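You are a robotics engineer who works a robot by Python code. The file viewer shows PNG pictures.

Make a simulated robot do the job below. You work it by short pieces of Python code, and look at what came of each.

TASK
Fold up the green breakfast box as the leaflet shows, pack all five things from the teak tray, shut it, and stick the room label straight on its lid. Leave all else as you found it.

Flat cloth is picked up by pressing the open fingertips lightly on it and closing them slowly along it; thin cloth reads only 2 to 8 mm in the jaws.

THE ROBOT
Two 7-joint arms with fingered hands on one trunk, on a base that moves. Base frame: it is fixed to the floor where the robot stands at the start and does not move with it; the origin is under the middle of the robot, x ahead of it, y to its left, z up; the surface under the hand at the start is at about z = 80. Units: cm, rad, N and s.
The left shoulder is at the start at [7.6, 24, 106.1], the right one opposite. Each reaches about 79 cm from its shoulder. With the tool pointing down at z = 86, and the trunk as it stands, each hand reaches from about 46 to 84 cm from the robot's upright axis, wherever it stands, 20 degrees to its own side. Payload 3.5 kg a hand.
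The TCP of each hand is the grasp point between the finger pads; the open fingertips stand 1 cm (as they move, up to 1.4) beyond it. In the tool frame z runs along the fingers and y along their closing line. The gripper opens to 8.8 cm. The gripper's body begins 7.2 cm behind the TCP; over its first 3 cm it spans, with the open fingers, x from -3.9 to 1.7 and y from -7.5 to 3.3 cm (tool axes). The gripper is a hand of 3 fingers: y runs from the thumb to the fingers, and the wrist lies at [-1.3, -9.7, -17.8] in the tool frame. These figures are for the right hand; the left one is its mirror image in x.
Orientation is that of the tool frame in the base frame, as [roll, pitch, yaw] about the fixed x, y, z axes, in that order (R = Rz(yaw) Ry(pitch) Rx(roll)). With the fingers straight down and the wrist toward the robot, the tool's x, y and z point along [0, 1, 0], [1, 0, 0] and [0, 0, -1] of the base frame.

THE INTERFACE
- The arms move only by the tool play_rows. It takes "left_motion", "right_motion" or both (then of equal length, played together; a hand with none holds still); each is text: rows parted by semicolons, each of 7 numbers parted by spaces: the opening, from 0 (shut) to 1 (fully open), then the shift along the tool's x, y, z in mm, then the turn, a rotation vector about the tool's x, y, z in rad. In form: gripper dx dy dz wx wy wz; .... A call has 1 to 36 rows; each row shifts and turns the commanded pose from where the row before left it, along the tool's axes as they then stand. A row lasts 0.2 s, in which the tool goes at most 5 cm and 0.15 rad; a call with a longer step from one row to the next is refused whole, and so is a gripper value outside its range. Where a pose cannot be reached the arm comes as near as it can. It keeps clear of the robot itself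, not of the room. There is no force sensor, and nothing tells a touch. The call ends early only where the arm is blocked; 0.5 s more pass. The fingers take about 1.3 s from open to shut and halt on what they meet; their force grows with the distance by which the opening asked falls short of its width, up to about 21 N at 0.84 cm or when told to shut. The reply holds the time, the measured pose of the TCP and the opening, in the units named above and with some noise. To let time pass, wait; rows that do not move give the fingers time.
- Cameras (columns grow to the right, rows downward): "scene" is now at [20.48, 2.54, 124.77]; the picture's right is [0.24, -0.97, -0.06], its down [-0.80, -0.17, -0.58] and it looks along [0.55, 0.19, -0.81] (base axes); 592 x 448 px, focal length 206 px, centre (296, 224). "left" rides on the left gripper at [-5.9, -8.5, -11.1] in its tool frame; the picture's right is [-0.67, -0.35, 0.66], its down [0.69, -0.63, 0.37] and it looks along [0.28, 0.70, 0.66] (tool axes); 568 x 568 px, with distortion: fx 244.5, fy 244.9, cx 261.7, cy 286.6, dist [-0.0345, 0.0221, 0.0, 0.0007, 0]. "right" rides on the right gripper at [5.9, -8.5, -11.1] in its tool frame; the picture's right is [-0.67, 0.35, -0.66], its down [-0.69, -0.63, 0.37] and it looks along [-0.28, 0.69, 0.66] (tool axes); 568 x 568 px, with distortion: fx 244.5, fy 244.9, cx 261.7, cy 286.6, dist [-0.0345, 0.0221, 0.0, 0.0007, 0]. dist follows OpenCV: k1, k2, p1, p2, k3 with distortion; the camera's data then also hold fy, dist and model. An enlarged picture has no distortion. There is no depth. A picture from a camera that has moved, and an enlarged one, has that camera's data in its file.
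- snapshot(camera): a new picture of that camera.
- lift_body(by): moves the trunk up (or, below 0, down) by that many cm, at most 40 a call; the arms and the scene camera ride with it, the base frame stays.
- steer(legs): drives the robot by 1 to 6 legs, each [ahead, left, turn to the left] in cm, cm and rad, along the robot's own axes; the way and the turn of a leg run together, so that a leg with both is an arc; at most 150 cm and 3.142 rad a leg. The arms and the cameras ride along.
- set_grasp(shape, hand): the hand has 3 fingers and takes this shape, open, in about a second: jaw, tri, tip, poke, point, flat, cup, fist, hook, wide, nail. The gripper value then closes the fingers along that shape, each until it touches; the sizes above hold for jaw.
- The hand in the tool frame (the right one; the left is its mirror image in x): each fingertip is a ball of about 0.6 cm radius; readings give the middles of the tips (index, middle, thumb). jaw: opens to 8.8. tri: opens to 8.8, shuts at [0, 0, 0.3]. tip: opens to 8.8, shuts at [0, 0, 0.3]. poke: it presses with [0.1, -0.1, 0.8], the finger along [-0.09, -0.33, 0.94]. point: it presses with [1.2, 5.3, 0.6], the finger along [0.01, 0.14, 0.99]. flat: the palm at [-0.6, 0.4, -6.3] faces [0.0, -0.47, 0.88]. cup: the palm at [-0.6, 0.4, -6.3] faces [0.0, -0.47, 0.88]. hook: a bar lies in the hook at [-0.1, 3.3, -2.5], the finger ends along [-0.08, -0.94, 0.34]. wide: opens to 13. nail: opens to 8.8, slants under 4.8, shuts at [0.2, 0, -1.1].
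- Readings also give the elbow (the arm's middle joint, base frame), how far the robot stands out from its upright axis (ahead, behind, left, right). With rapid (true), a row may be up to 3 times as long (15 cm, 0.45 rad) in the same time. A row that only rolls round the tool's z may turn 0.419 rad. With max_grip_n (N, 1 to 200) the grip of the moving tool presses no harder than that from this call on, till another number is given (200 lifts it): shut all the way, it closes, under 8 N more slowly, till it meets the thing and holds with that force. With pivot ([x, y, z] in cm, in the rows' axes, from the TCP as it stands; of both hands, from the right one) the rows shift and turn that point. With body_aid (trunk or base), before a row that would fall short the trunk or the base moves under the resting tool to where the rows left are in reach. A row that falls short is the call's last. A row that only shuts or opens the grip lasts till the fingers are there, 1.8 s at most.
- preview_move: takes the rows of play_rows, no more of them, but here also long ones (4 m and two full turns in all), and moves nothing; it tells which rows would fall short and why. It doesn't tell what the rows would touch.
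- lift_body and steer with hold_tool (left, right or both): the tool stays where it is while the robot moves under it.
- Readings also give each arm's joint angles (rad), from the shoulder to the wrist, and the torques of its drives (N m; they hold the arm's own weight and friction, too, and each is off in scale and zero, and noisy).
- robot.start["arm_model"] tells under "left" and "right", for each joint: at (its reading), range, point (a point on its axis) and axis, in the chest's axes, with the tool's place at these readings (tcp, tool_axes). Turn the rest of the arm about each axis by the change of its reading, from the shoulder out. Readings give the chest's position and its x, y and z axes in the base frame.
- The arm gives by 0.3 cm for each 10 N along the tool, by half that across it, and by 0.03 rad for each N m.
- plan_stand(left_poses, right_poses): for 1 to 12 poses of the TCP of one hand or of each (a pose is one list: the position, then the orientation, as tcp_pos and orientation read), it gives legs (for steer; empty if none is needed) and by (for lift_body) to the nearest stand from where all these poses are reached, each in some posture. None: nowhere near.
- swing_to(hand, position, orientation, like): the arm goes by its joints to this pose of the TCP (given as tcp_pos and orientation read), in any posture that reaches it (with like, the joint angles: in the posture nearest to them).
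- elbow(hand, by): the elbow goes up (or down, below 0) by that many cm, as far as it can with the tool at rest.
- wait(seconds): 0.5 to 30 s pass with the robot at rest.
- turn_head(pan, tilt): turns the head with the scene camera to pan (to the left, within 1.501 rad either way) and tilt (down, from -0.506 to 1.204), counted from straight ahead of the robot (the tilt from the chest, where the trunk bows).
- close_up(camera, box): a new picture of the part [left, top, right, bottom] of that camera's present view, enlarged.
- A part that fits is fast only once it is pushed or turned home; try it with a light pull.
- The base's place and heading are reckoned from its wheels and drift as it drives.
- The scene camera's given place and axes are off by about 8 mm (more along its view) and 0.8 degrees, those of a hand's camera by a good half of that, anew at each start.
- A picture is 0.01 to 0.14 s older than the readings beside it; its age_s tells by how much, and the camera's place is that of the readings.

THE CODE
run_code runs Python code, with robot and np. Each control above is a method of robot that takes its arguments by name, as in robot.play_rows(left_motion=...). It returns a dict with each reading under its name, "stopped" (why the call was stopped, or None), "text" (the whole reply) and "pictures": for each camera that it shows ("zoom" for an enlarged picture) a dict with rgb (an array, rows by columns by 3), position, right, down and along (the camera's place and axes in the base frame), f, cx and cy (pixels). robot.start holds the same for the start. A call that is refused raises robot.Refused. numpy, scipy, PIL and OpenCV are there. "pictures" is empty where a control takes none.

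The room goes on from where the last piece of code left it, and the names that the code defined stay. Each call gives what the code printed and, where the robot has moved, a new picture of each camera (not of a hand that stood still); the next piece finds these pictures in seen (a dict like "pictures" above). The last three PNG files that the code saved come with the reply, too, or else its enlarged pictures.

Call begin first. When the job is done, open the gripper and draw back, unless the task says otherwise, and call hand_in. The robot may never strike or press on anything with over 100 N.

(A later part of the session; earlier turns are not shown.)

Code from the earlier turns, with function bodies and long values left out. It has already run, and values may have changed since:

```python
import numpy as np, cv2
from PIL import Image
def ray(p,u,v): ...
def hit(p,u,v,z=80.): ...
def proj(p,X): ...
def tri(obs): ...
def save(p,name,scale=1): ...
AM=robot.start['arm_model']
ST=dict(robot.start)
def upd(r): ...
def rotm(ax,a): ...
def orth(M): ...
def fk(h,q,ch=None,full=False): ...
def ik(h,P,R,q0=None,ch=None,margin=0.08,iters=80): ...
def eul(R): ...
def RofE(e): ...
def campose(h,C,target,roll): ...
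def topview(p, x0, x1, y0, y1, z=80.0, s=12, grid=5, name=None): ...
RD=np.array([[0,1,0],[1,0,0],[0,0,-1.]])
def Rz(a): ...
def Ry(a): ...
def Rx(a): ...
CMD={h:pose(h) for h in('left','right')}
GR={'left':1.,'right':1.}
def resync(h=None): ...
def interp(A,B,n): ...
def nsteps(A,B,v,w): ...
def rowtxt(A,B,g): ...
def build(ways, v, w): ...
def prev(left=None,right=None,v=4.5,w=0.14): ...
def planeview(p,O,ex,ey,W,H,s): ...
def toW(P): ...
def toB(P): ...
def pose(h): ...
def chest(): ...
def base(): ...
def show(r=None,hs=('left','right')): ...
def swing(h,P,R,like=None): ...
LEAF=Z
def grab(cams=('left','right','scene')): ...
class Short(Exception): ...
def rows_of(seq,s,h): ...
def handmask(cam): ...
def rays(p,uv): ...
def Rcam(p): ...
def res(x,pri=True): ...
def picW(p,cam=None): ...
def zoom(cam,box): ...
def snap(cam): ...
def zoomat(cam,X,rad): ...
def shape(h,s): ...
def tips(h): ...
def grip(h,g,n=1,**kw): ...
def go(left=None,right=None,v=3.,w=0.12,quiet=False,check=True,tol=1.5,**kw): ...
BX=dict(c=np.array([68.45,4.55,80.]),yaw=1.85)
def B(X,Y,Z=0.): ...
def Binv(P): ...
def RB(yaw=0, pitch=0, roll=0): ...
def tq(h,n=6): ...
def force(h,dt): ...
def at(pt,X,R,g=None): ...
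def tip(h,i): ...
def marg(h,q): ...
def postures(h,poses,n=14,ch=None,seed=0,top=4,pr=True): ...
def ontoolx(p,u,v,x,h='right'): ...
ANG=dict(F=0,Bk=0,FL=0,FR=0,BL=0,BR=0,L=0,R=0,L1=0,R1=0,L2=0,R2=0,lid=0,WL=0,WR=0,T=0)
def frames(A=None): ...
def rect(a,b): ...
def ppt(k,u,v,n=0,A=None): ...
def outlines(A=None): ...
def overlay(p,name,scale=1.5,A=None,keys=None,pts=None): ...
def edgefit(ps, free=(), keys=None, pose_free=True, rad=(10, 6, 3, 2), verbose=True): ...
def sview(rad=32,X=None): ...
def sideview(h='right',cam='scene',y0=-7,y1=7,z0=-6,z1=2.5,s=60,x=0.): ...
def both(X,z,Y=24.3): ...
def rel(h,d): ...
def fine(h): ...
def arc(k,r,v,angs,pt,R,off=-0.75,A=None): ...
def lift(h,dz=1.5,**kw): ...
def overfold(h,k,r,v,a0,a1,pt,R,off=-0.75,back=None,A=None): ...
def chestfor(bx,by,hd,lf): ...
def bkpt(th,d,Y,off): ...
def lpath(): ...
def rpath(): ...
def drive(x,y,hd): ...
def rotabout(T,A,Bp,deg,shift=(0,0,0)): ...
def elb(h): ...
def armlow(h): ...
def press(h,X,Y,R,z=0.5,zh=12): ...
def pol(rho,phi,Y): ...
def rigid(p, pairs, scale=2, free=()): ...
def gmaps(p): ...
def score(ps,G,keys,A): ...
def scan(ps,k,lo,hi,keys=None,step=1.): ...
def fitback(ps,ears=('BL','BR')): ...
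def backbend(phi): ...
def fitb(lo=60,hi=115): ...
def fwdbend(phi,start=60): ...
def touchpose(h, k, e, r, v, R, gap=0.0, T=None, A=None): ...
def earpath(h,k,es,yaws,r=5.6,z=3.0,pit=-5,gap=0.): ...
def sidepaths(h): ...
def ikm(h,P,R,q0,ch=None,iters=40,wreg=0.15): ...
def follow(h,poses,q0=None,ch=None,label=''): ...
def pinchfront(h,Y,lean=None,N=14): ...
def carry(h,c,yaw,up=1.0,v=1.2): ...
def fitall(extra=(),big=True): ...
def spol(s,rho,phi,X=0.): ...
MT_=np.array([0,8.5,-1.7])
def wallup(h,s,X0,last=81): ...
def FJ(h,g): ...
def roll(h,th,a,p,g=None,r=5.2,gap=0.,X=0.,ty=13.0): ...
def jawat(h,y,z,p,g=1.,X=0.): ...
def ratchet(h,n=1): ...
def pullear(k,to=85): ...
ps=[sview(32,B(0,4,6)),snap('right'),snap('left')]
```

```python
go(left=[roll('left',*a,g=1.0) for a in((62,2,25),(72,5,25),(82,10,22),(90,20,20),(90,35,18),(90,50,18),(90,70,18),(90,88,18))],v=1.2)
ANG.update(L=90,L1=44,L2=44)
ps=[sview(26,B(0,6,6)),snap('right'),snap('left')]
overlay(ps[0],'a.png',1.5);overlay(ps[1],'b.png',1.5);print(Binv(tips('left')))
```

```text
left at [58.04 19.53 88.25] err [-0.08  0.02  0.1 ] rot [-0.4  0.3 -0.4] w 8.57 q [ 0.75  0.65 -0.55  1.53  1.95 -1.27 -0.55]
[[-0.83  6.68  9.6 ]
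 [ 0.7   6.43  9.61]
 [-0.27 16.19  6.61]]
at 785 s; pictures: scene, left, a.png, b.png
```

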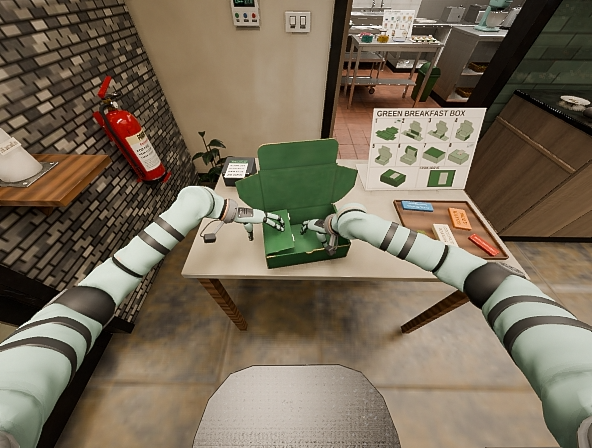

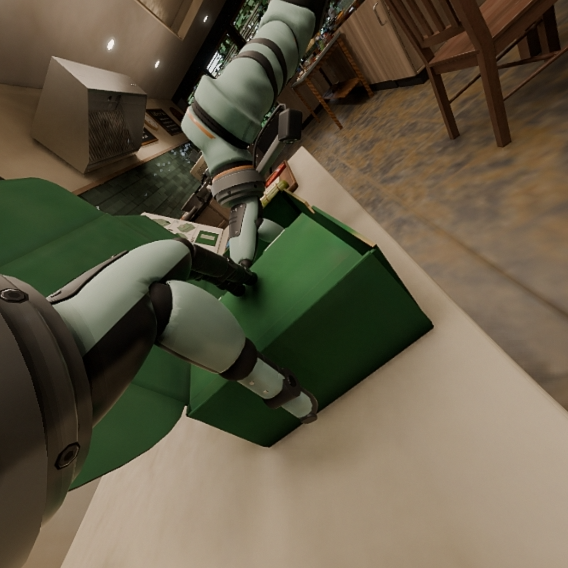

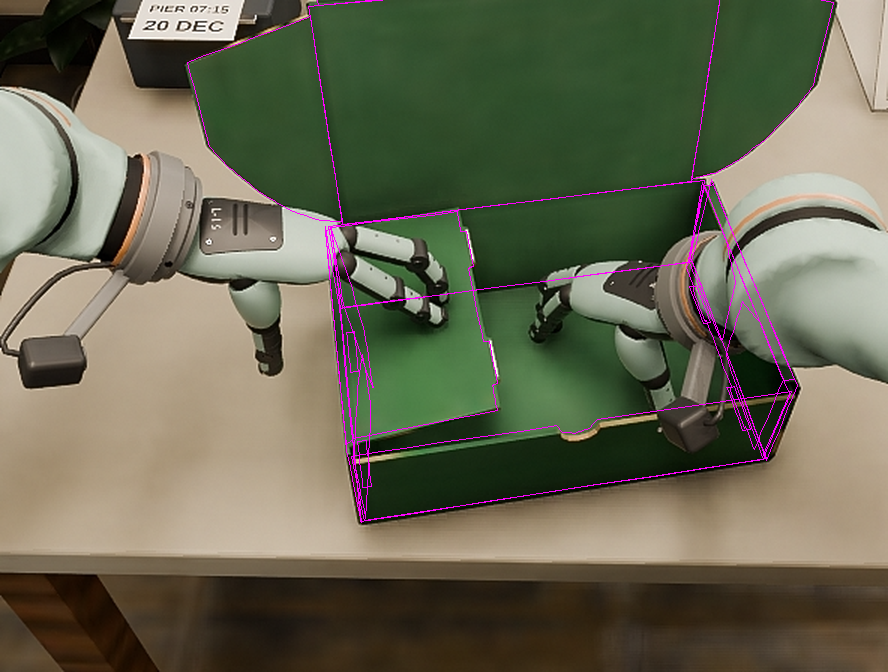

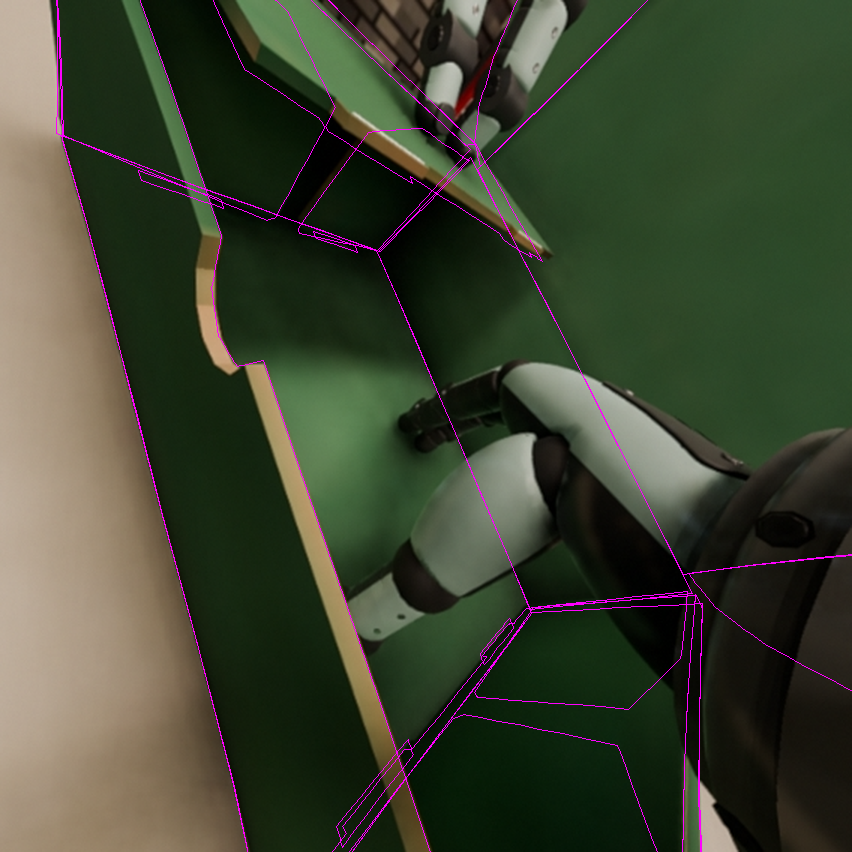

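```python
go(left=[jawat('left',*a) for a in((6.9,9.3,15),(6.7,7.5,10),(6.8,6,6),(7.0,4.6,3),(7.15,3.4,0))],v=0.8)
ANG.update(L=88,L1=69,L2=69)
ps=[sview(22,B(0,6,4)),snap('right'),snap('left')]
overlay(ps[0],'a.png',1.5,keys=['floor','s0','s1','s2','s3','L','L2']);overlay(ps[1],'b.png',1.5,keys=['floor','s0','s1','s2','s3','L','L2']);print(Binv(tips('left')))
```

```text
left at [57.97 20.19 84.06] err [0.   0.01 0.33] rot [-0.3  0.2 -0.3] w 8.39 q [ 0.88  0.64 -0.73  1.48  1.77 -1.37 -0.34]
[[-0.76  7.16  3.86]
 [ 0.63  7.1   3.79]
 [-0.19 17.12  3.98]]
at 790 s; pictures: scene, left, a.png, b.png
```

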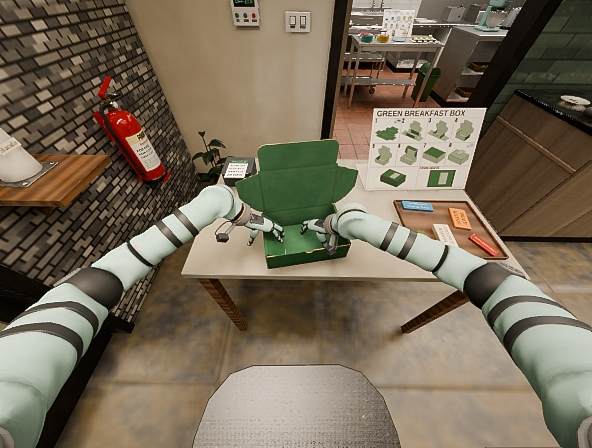

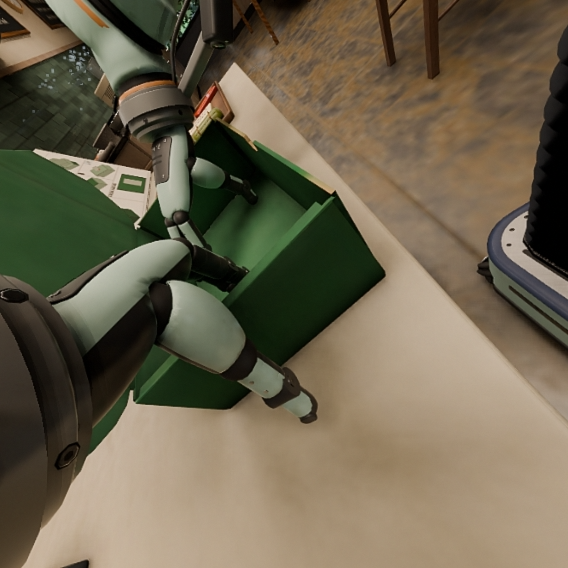

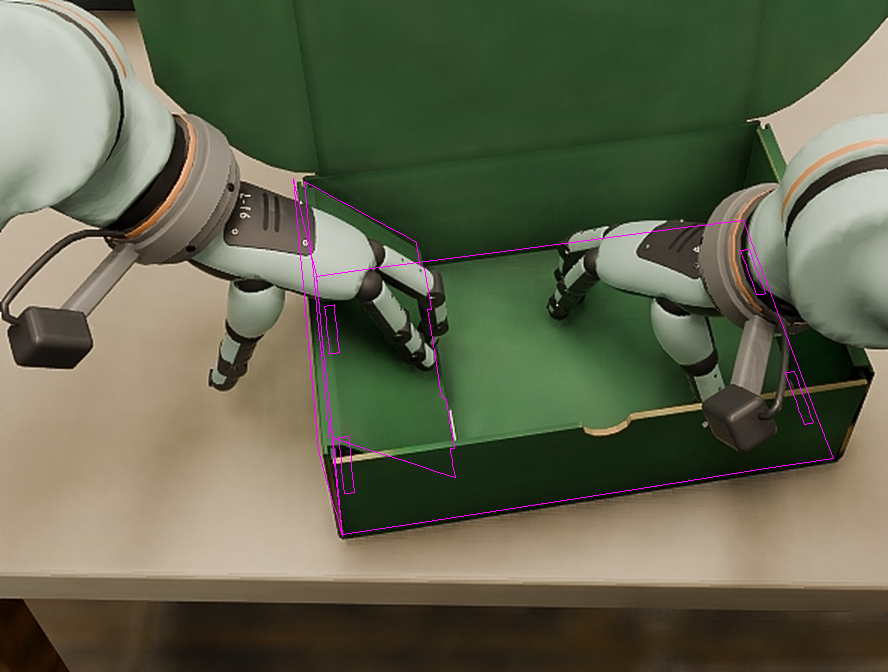

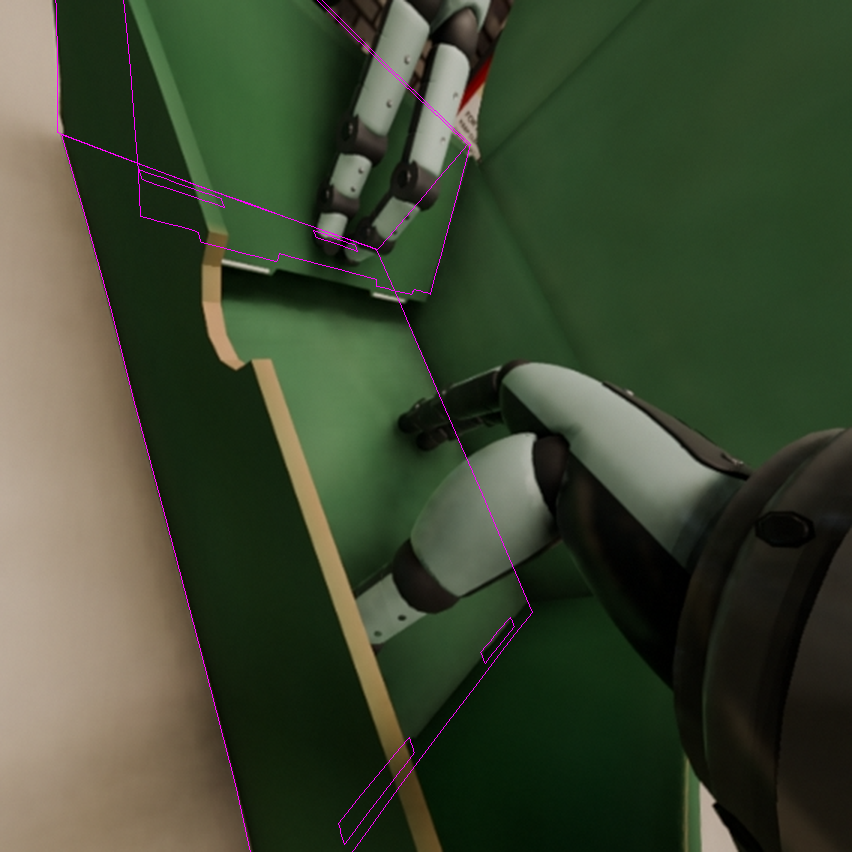

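```python
grip('left',0,4,max_grip_n=200)
print(ST['left_gripper_width'],Binv(tips('left')),pose('left')[0]-CMD['left'][0])
Zr=zoomat('right',B(0,10,3),9);Zs=sview(14,B(0,9,4))
```

```text
4.65 [[-0.7   7.99  3.61]
 [ 0.71  7.8   3.47]
 [-0.34 12.88  3.71]] [-0.04  0.08  0.21]
at 798 s; pictures: scene, left, 1068_zoom.png, 1070_zoom.png
```

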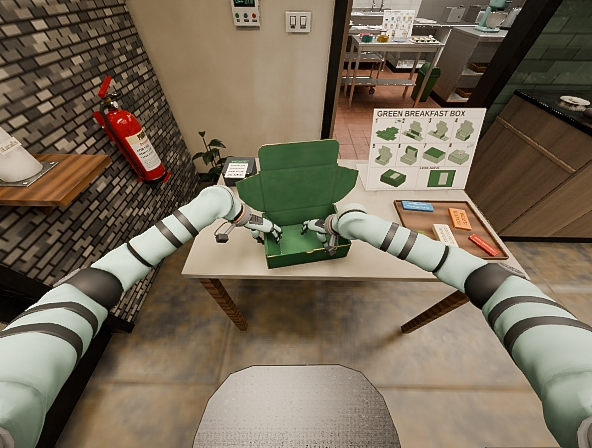

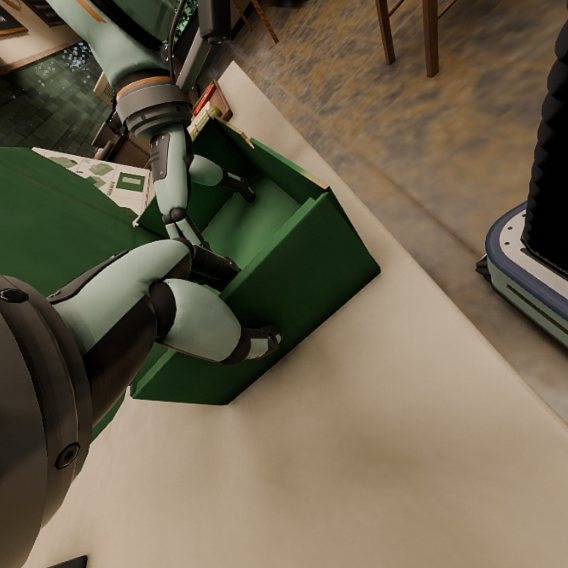

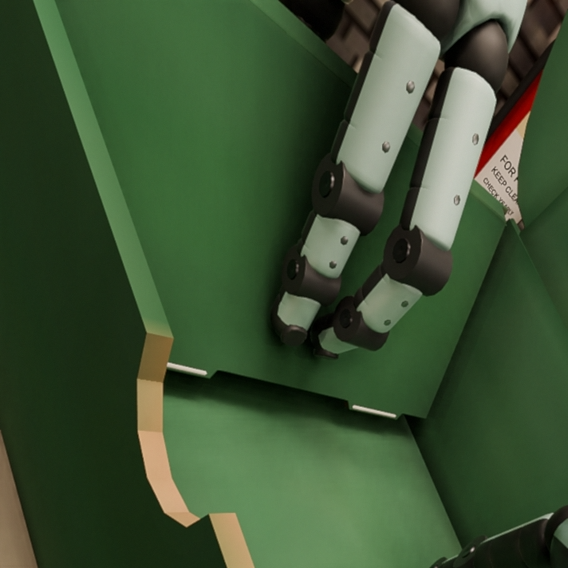

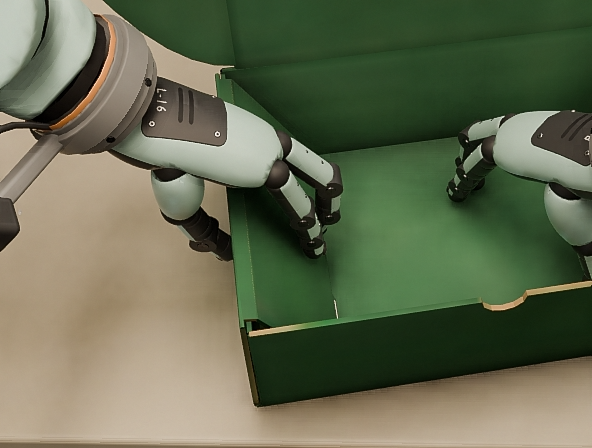

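```python
def rep(h): print(ST[h+'_gripper_width'],Binv(tips(h)).round(2).tolist(),(pose(h)[0]-CMD[h][0]).round(2))
grip('left',0.62,3);rep('left');grip('left',0,4);rep('left')
grip('left',0.46,3);rep('left');go(left=rel('left',(0,0,-0.7)),v=0.7,quiet=True);grip('left',0,4);rep('left')
Zr=zoomat('right',B(0,10,3),9);Zs=sview(14,B(0,9,4))
```

```text
6.05 [[-0.82, 8.05, 3.65], [0.56, 8.28, 3.77], [-0.32, 15.41, 3.79]] [-0.09 -0.09  0.32]
3.62 [[-0.85, 8.81, 3.72], [0.67, 8.67, 3.65], [-0.35, 12.85, 4.0]] [-0.09 -0.12  0.31]
4.06 [[-0.77, 9.45, 3.52], [0.55, 9.47, 3.56], [-0.3, 14.77, 3.54]] [-0.07 -0.07  0.13]
2.24 [[-0.81, 9.6, 2.75], [0.74, 9.52, 2.82], [-0.29, 12.55, 2.82]] [-0.06 -0.01  0.04]
at 819 s; pictures: scene, left, 1079_zoom.png, 1081_zoom.png
```

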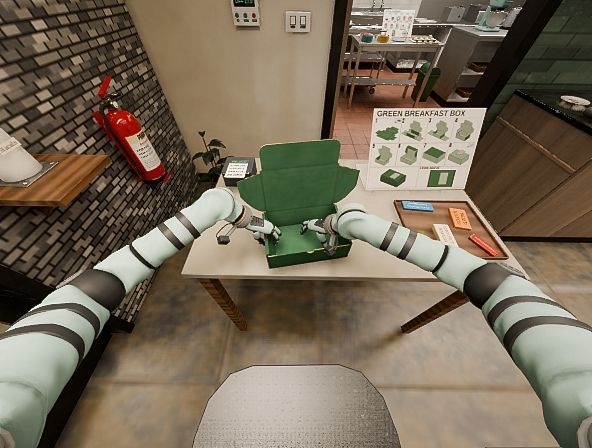

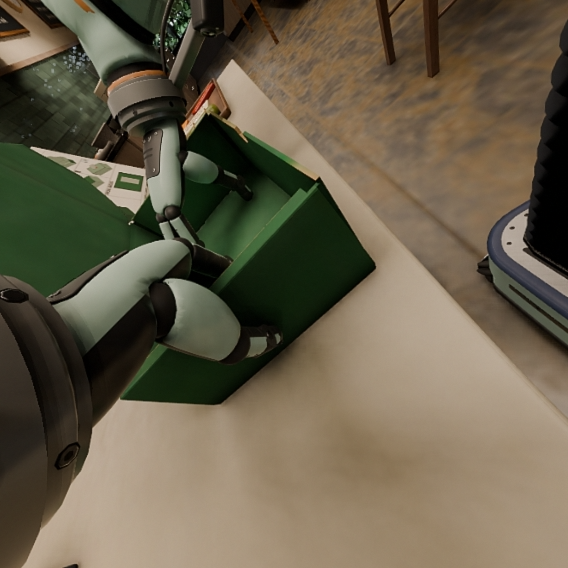

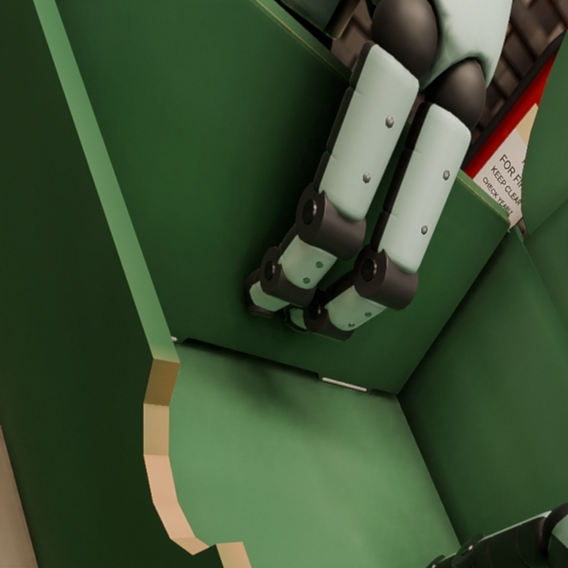

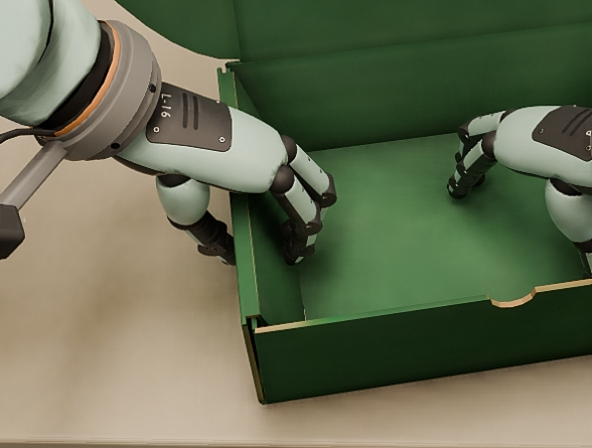

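```python
grip('left',0.38,3);rep('left');go(left=rel('left',(0,0.25,0)),v=0.7,quiet=True);grip('left',0,4);rep('left')
Zr=zoomat('right',B(3,11,1),5)
grip('left',0.30,3);rep('left');go(left=rel('left',(0,0.15,0)),v=0.7,quiet=True);grip('left',0,4);rep('left')
Zr=zoomat('right',B(3,11,1),5);Zs=sview(14,B(0,9,4))
```

```text
3.51 [[-0.75, 9.58, 2.93], [0.64, 9.55, 2.86], [-0.22, 14.25, 2.95]] [ 0.02 -0.12  0.15]
1.84 [[-0.71, 10.37, 2.89], [0.75, 10.21, 2.96], [-0.15, 12.8, 2.96]] [-0.    0.22  0.12]
2.93 [[-0.63, 10.18, 2.77], [0.86, 10.27, 2.82], [-0.15, 14.38, 2.97]] [0.02 0.18 0.15]
1.32 [[-0.72, 11.04, 2.52], [0.72, 10.91, 2.81], [-0.28, 12.66, 2.95]] [-0.04  0.23 -0.14]
at 835 s; pictures: scene, left, 1088_zoom.png, 1094_zoom.png, 1096_zoom.png
```

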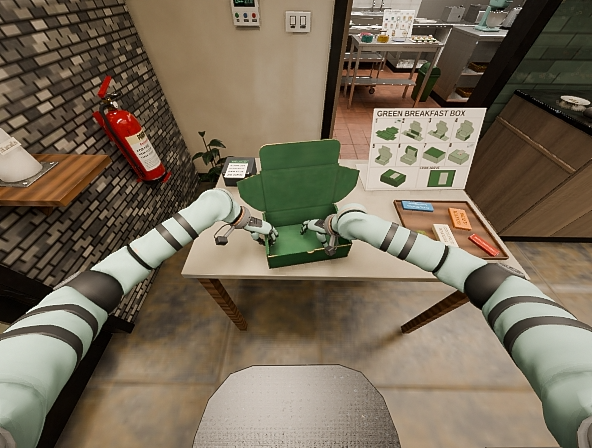

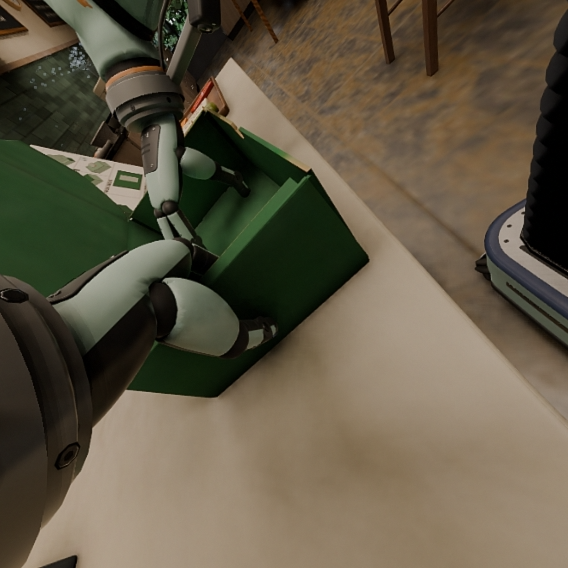

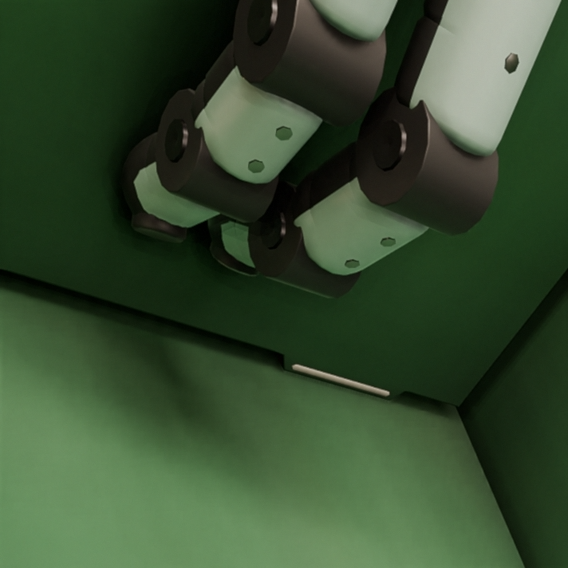

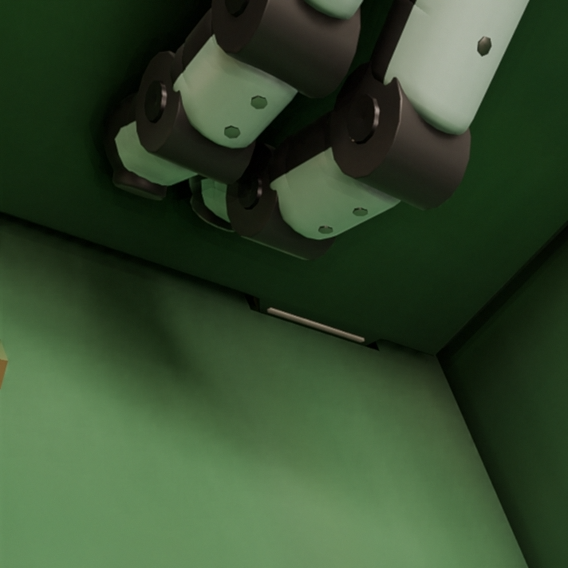

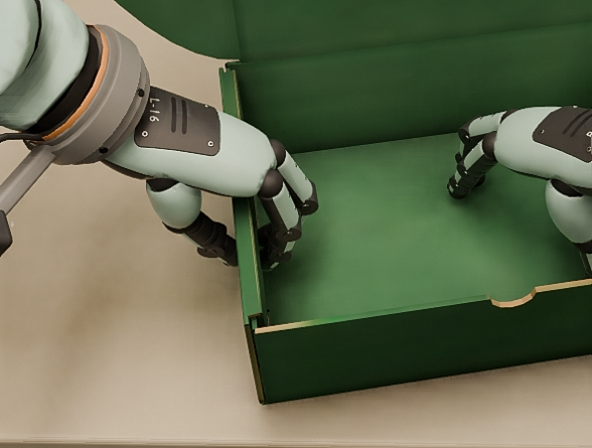

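```python
grip('left',0.6,3);rep('left');go(left=rel('left',(0,-0.5,0)),v=0.8,quiet=True);grip('left',1.0,2)
lift('left',10)
Zr=zoomat('right',B(3,11,1),5);Zr2=zoomat('right',B(0,11,3),10);Zs=sview(14,B(0,9,4))
```

```text
5.23 [[-0.79, 9.35, 2.71], [0.55, 9.48, 2.74], [-0.19, 15.96, 2.79]] [-0.15  0.16 -0.03]
at 848 s; pictures: scene, left, 1105_zoom.png, 1107_zoom.png, 1109_zoom.png
```

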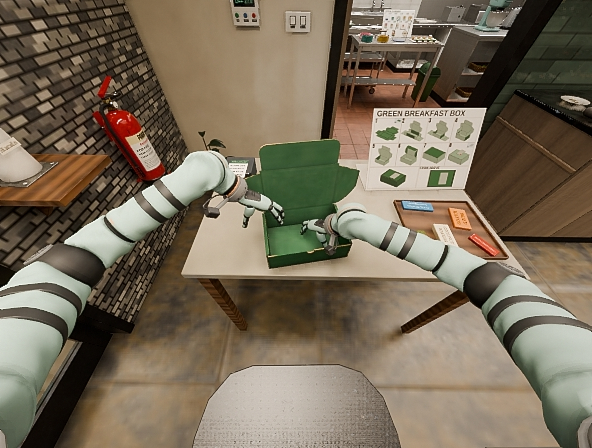

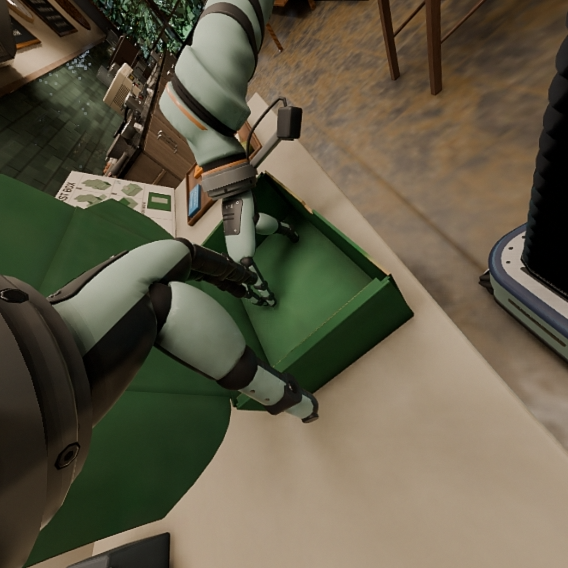

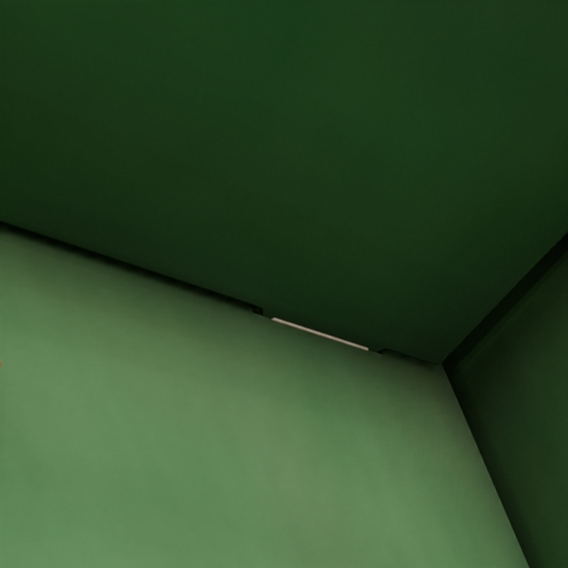

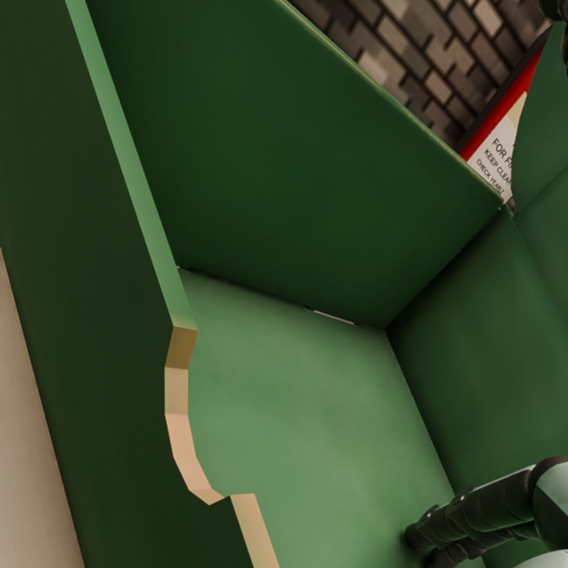

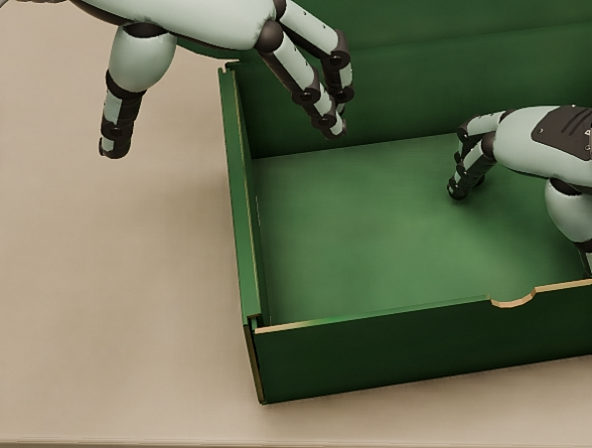

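```python
ANG.update(L=89,L1=90,L2=90,FL=90,BL=90)
lift('right',2);go(right=[(B(-0.3,-4,13),RB(35,2))],quiet=True)
go(left=[(B(-3,24,20),RB(-60,0))],right=[(B(-6,-8,18),RB(35,0))],quiet=True)
Z1=zoomat('right',B(0,11.5,1),9);Z2=zoomat('left',B(0,-11.5,1),9)
Zt=zoomat('scene',np.array([70,-42,80.]),24)
Image.fromarray(np.asarray(Z1['rgb']).astype(np.uint8)).save('a.png');Image.fromarray(np.asarray(Z2['rgb']).astype(np.uint8)).save('b.png')
topview(Zt,52,88,-68,-22,z=81.5,s=20,name='c.png')
```

```text
at 855 s; pictures: scene, right, left, a.png, b.png, c.png
```

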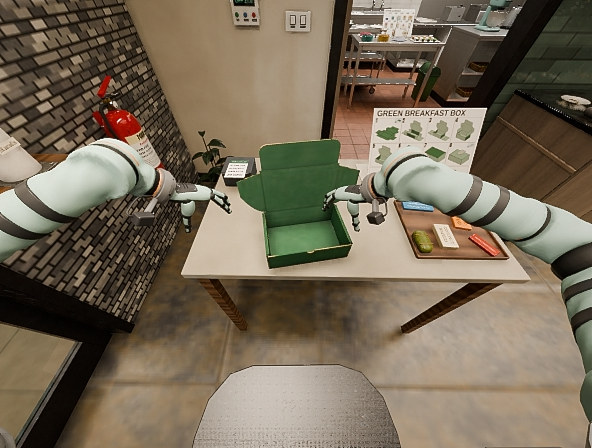

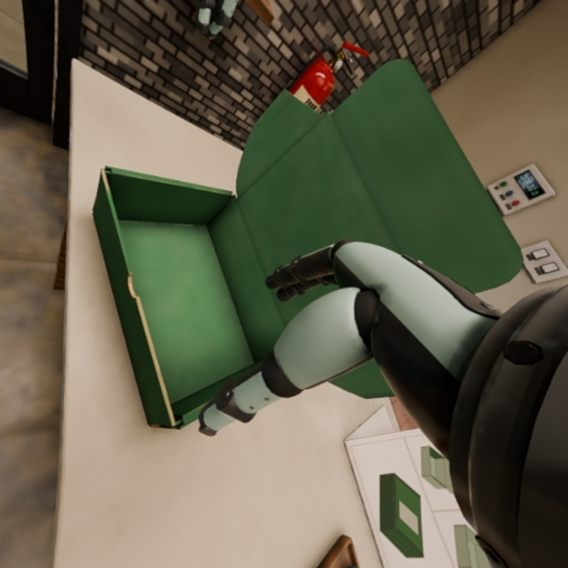

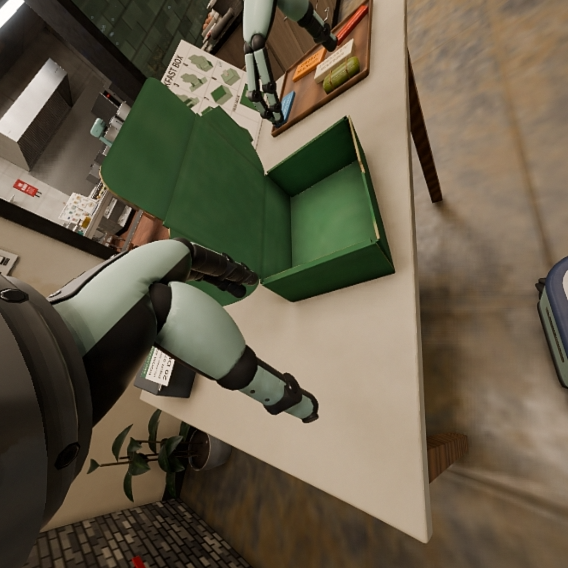

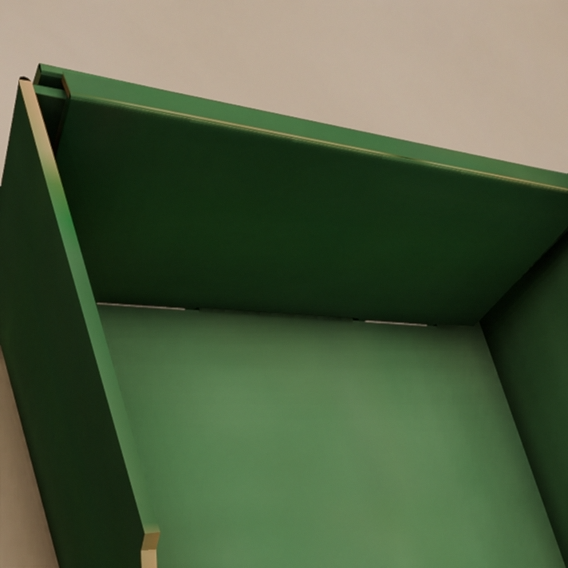

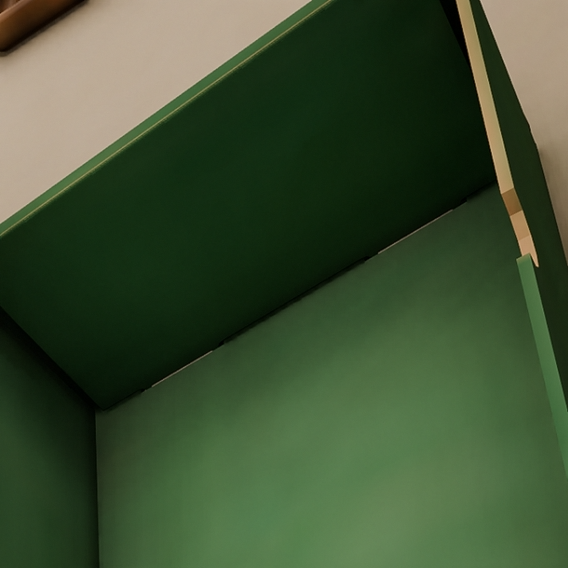

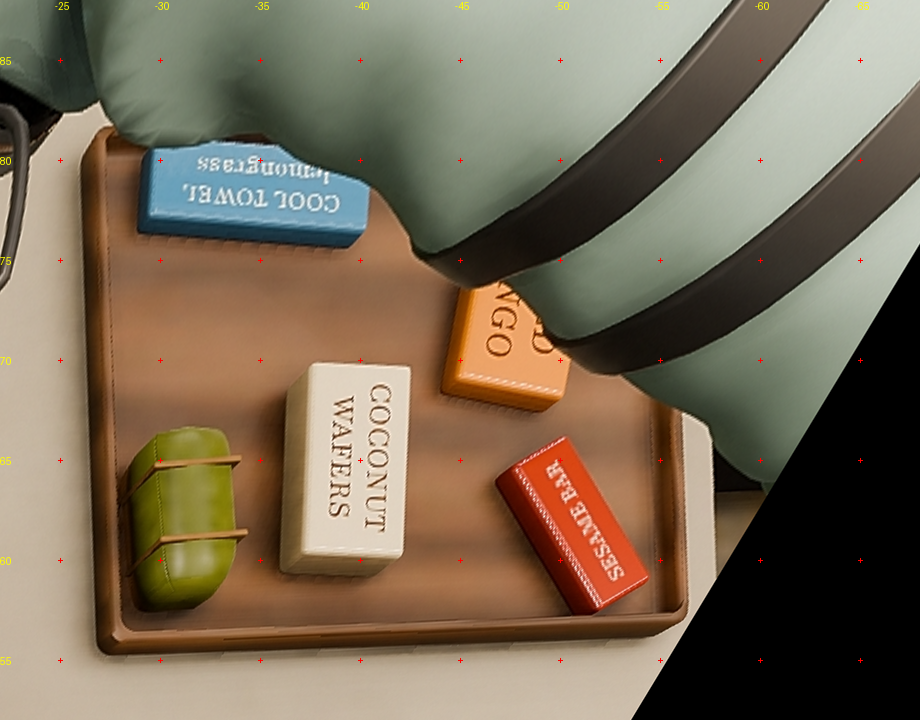

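```python
print([j['range'] for j in robot.start['arm_model']['right']['joints']] if 'joints' in robot.start['arm_model']['right'] else robot.start['arm_model']['right'].keys())
Image.fromarray(np.asarray(LEAF['rgb']).astype(np.uint8)).resize((1184,896),Image.LANCZOS).save('a.png')
```

```text
dict_keys(['at', 'range', 'point', 'axis', 'slides', 'tcp', 'tool_axes'])
at 855 s; pictures: a.png
```

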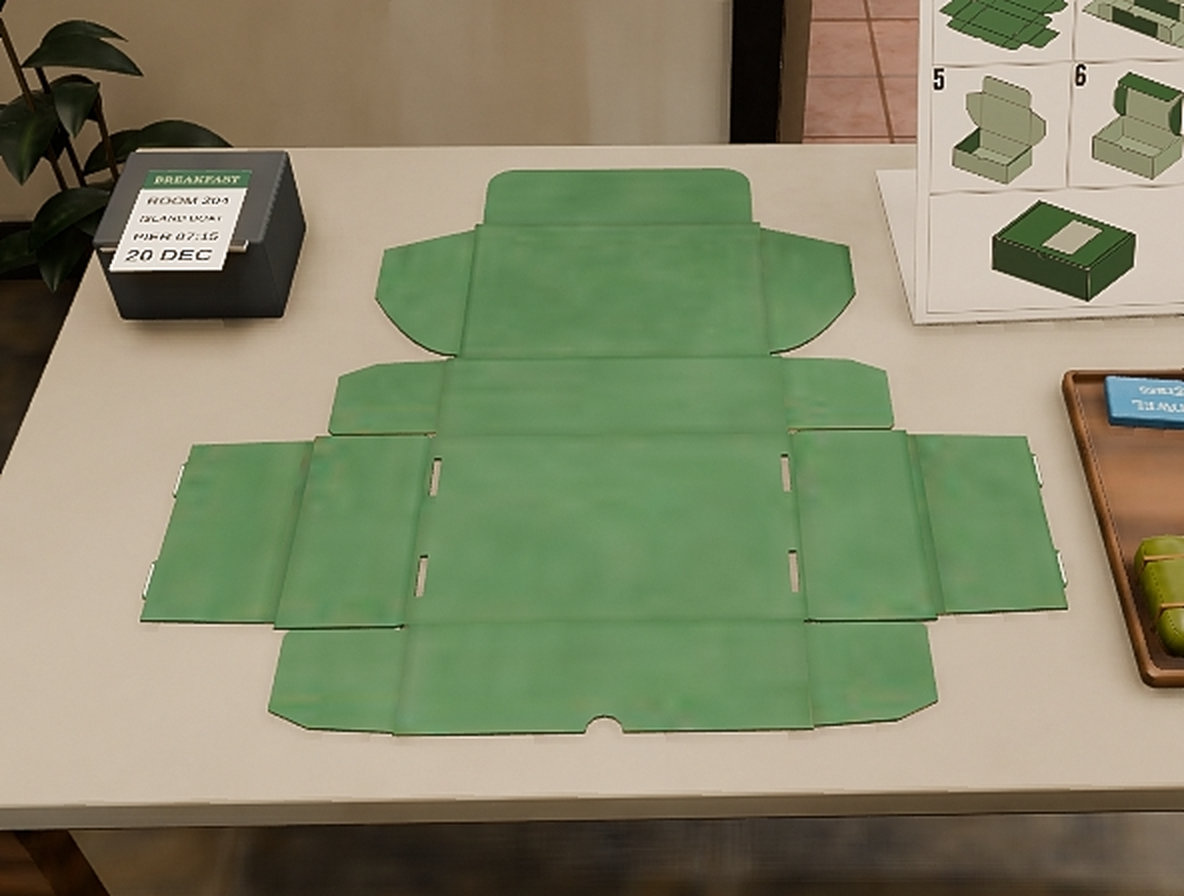

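```python
print(np.array(AM['right']['range']))
def RW(yaw=0,pitch=0,roll=0): return Rz(yaw)@Ry(-pitch)@Rx(roll)@RD
q0=np.array([0.91,0.65,-0.97,1.58,1.11,-1.02,0.53])
items={'parcel':((61.5,-30.3,82.5),90),'wafer':((63.7,-38.5,82.5),90),'mango':((72,-47.5,82),82),'towel':((78.3,-34.5,81.5),-3),'sesame':((61.3,-50.2,81.5),120),'sesame2':((61.3,-50.2,81.5),-60)}
for b in [(7.7,-15,0),(7.7,-25,0),(10,-32,0),(12,-38,10)]:
    ch=chestfor(*b,9);print('BASE',b)
    for k,(P,y) in items.items():
        P=np.array(P);start=(np.array([b[0]+52,b[1]-5,95]),RW(b[2]+45))
        Q=follow('right',[start,(P+[0,0,12],RW(y)),(P,RW(y))],q0,ch,k)
```

```text
[[-1.15  2.97]
 [-0.4   2.57]
 [-2.57  2.57]
 [ 0.03  2.51]
 [-2.86  2.86]
 [-2.86  2.86]
 [-3.    3.  ]]
BASE (7.7, -15, 0)
parcel right err 0.00 margins [1.79 1.01 1.62 0.72 0.7  1.17 2.22] min|q6| 1.31 lowest arm z 99
wafer right err 0.00 margins [1.79 1.04 1.62 0.72 0.6  0.99 2.16] min|q6| 1.32 lowest arm z 100
mango right err 2.84 margins [1.56 0.98 1.62 0.16 0.72 0.97 1.68] min|q6| 1.30 lowest arm z 101
towel right err 0.00 margins [1.64 0.86 1.55 0.64 1.43 1.53 1.97] min|q6| 0.93 lowest arm z 99
sesame right err 0.13 margins [1.79 1.02 1.62 0.2  0.17 0.39 1.46] min|q6| 1.33 lowest arm z 99
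sesame2 right err 0.00 margins [1.78 1.17 1.44 0.54 1.32 0.82 0.43] min|q6| 1.33 lowest arm z 99
BASE (7.7, -25, 0)
parcel right err 0.00 margins [1.79 0.85 1.62 0.72 0.83 1.27 2.22] min|q6| 1.31 lowest arm z 100
wafer right err 0.00 margins [1.79 0.93 1.62 0.72 0.72 1.14 2.22] min|q6| 1.31 lowest arm z 100
mango right err 1.31 margins [1.61 0.83 1.62 0.16 0.81 1.03 1.8 ] min|q6| 1.32 lowest arm z 100
towel right err 0.01 margins [1.54 0.58 1.48 0.34 1.43 1.49 1.84] min|q6| 0.90 lowest arm z 99
sesame right err 0.01 margins [1.79 0.99 1.62 0.71 0.28 0.58 1.81] min|q6| 1.33 lowest arm z 99
sesame2 right err 0.01 margins [1.43 1.17 1.   0.57 1.14 0.78 0.15] min|q6| 1.33 lowest arm z 99
BASE (10, -32, 0)
parcel right err 0.00 margins [1.74 0.76 1.62 0.72 0.93 1.36 2.22] min|q6| 1.31 lowest arm z 100
wafer right err 0.00 margins [1.79 0.88 1.62 0.72 0.82 1.26 2.22] min|q6| 1.31 lowest arm z 99
mango right err 0.00 margins [1.74 0.8  1.62 0.51 0.82 1.14 2.07] min|q6| 1.33 lowest arm z 100
towel right err 0.01 margins [1.5  0.47 1.42 0.36 1.43 1.44 1.68] min|q6| 0.97 lowest arm z 99
sesame right err 0.00 margins [1.79 0.97 1.62 0.72 0.37 0.75 1.98] min|q6| 1.33 lowest arm z 99
sesame2 right err 0.04 margins [1.05 0.87 0.21 0.56 0.99 0.8  0.02] min|q6| 1.24 lowest arm z 99
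BASE (12, -38, 10)
parcel right err 0.00 margins [1.77 0.92 1.63 0.59 1.03 1.5  2.38] min|q6| 1.20 lowest arm z 100
wafer right err 0.00 margins [1.88 1.08 1.7  0.59 0.9  1.45 2.38] min|q6| 1.24 lowest arm z 100
mango right err 0.00 margins [1.92 1.08 1.7  0.59 0.82 1.35 2.38] min|q6| 1.24 lowest arm z 100
towel right err 0.00 margins [1.6  0.74 1.44 0.59 1.33 1.25 1.37] min|q6| 1.24 lowest arm z 99
sesame right err 0.00 margins [1.9  1.17 1.7  0.59 0.44 0.99 2.14] min|q6| 1.24 lowest arm z 99
sesame2 right err 1.72 margins [0.63 0.79 0.02 0.38 0.82 0.74 0.02] min|q6| 1.06 lowest arm z 100
at 855 s; pictures: none, as the robot has not moved
```

```python
ch=chestfor(14,-16,0,9)
for k,(P,y) in items.items():
    P=np.array(P);start=(np.array([66,-21,95]),RW(45))
    Q=follow('right',[start,(P+[0,0,12],RW(y)),(P,RW(y))],q0,ch,k)
for Y in(-6,6): follow('right',[start,(B(2,Y,14),RB(90)),(B(2,Y,2),RB(90))],q0,ch,'box')
go(left=[(np.array([50,48,102]),RW(-30))],right=[(np.array([56,-8,100]),RW(45))])
upd(robot.turn_head(pan=-1.3,tilt=0.9));p=snap('scene')
topview(p,-60,80,-110,20,z=0,s=5,grid=10,name='a.png')
```

```text
parcel right err 0.00 margins [1.79 1.16 1.62 0.72 0.73 1.31 2.22] min|q6| 1.30 lowest arm z 99
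wafer right err 0.00 margins [1.79 1.17 1.62 0.72 0.59 1.16 2.22] min|q6| 1.30 lowest arm z 99
mango right err 0.00 margins [1.79 1.07 1.62 0.67 0.62 0.94 2.02] min|q6| 1.28 lowest arm z 100
towel right err 0.00 margins [1.76 1.06 1.54 0.72 1.43 1.41 1.67] min|q6| 1.16 lowest arm z 99
sesame right err 0.01 margins [1.79 1.17 1.62 0.72 0.14 0.62 1.81] min|q6| 1.33 lowest arm z 99
sesame2 right err 0.01 margins [1.75 1.17 1.33 0.39 1.24 0.79 0.22] min|q6| 1.33 lowest arm z 99
box right err 0.90 margins [1.44 0.15 1.58 0.17 0.82 1.39 2.01] min|q6| 1.22 lowest arm z 100
box right err 5.06 margins [1.2  0.02 1.02 0.17 0.38 1.53 2.06] min|q6| 0.86 lowest arm z 100
left at [ 49.75  48.09 101.79] err [-0.25  0.09 -0.21] rot [-0.1  0.2 -0.6] w 8.11 q [ 0.28  1.71 -0.14  1.97  2.09 -1.03  0.1 ]
right at [ 55.88  -7.59 100.01] err [-0.12  0.41  0.01] rot [-0.1 -0.1 -0. ] w 8.4 q [ 1.01  1.25 -0.74  2.09  1.69 -1.29  0.68]
at 862 s; pictures: scene, right, left, a.png
```

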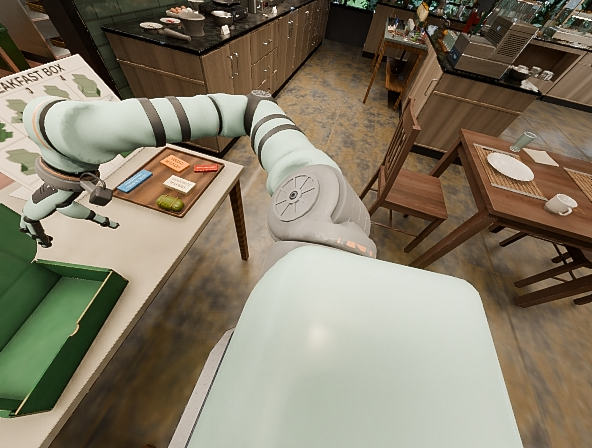

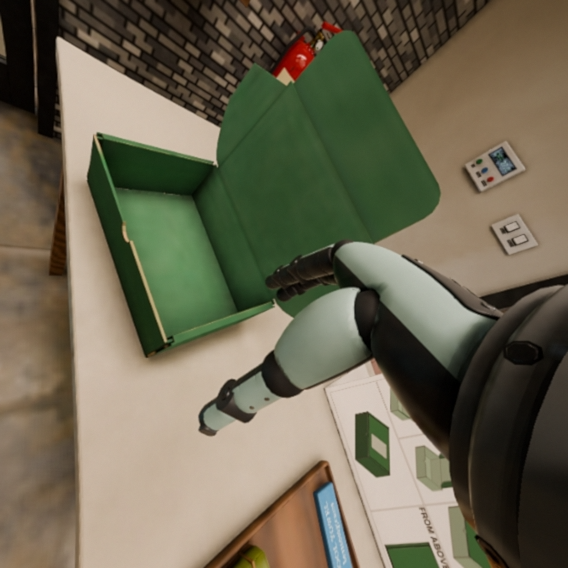

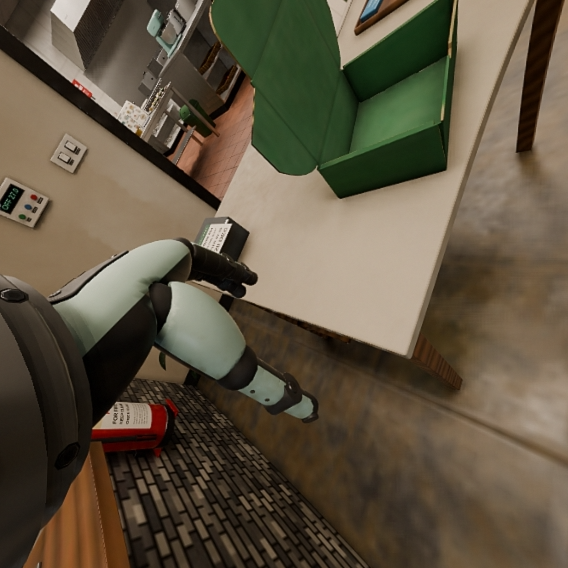

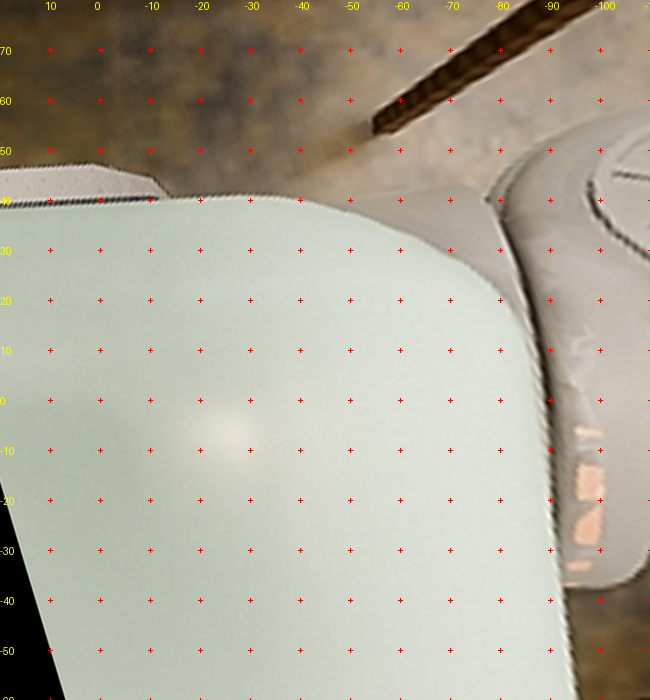

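```python
upd(robot.turn_head(pan=0,tilt=0.75))
BODY=['floor','F','Bk','lid','WL','WR','T']
def fitbox(free=('F','Bk','lid'),keys=None,rad=(10,6,3,2),cams=('left','right'),r=30):
    ps=[sview(r,B(2,0,10))]+[snap(c) for c in cams]
    edgefit(ps,free=free,keys=keys or BODY,rad=rad);return ps
ps=fitbox()
pinchfront('right',-4,lean=-2)
carry('right',(62,-2),0)
grip('right',0.42,3,max_grip_n=200);lift('right',9);grip('right',1.0,1)
go(right=[(np.array([54,-14,102]),RW(45))],quiet=True)
ps=fitbox(rad=(16,10,6,3,2));overlay(ps[0],'a.png',1.5)
```

```text
fit c [61.08  7.97 80.  ] yaw 12.94 {'F': np.float64(84.9), 'Bk': np.float64(88.0), 'lid': np.float64(-1.4)} n [177, 212, 288] med 0.65
pinch [[-8.35 -3.29  5.29]
 [-8.23 -4.86  5.42]
 [-9.22 -3.9   5.39]]
right at [53.51 -6.35 85.74] err [ 0.03 -0.35  0.22] rot [ 0.2 -0.2  0.1] w 0.02 q [ 0.9   1.   -1.07  2.16  1.04 -1.69  1.92]
fit c [60.49 -0.49 80.  ] yaw 6.84 {'F': np.float64(84.2), 'Bk': np.float64(84.2), 'lid': np.float64(2.7)} n [105, 85, 118] med 0.88
at 888 s; pictures: scene, right, a.png
```

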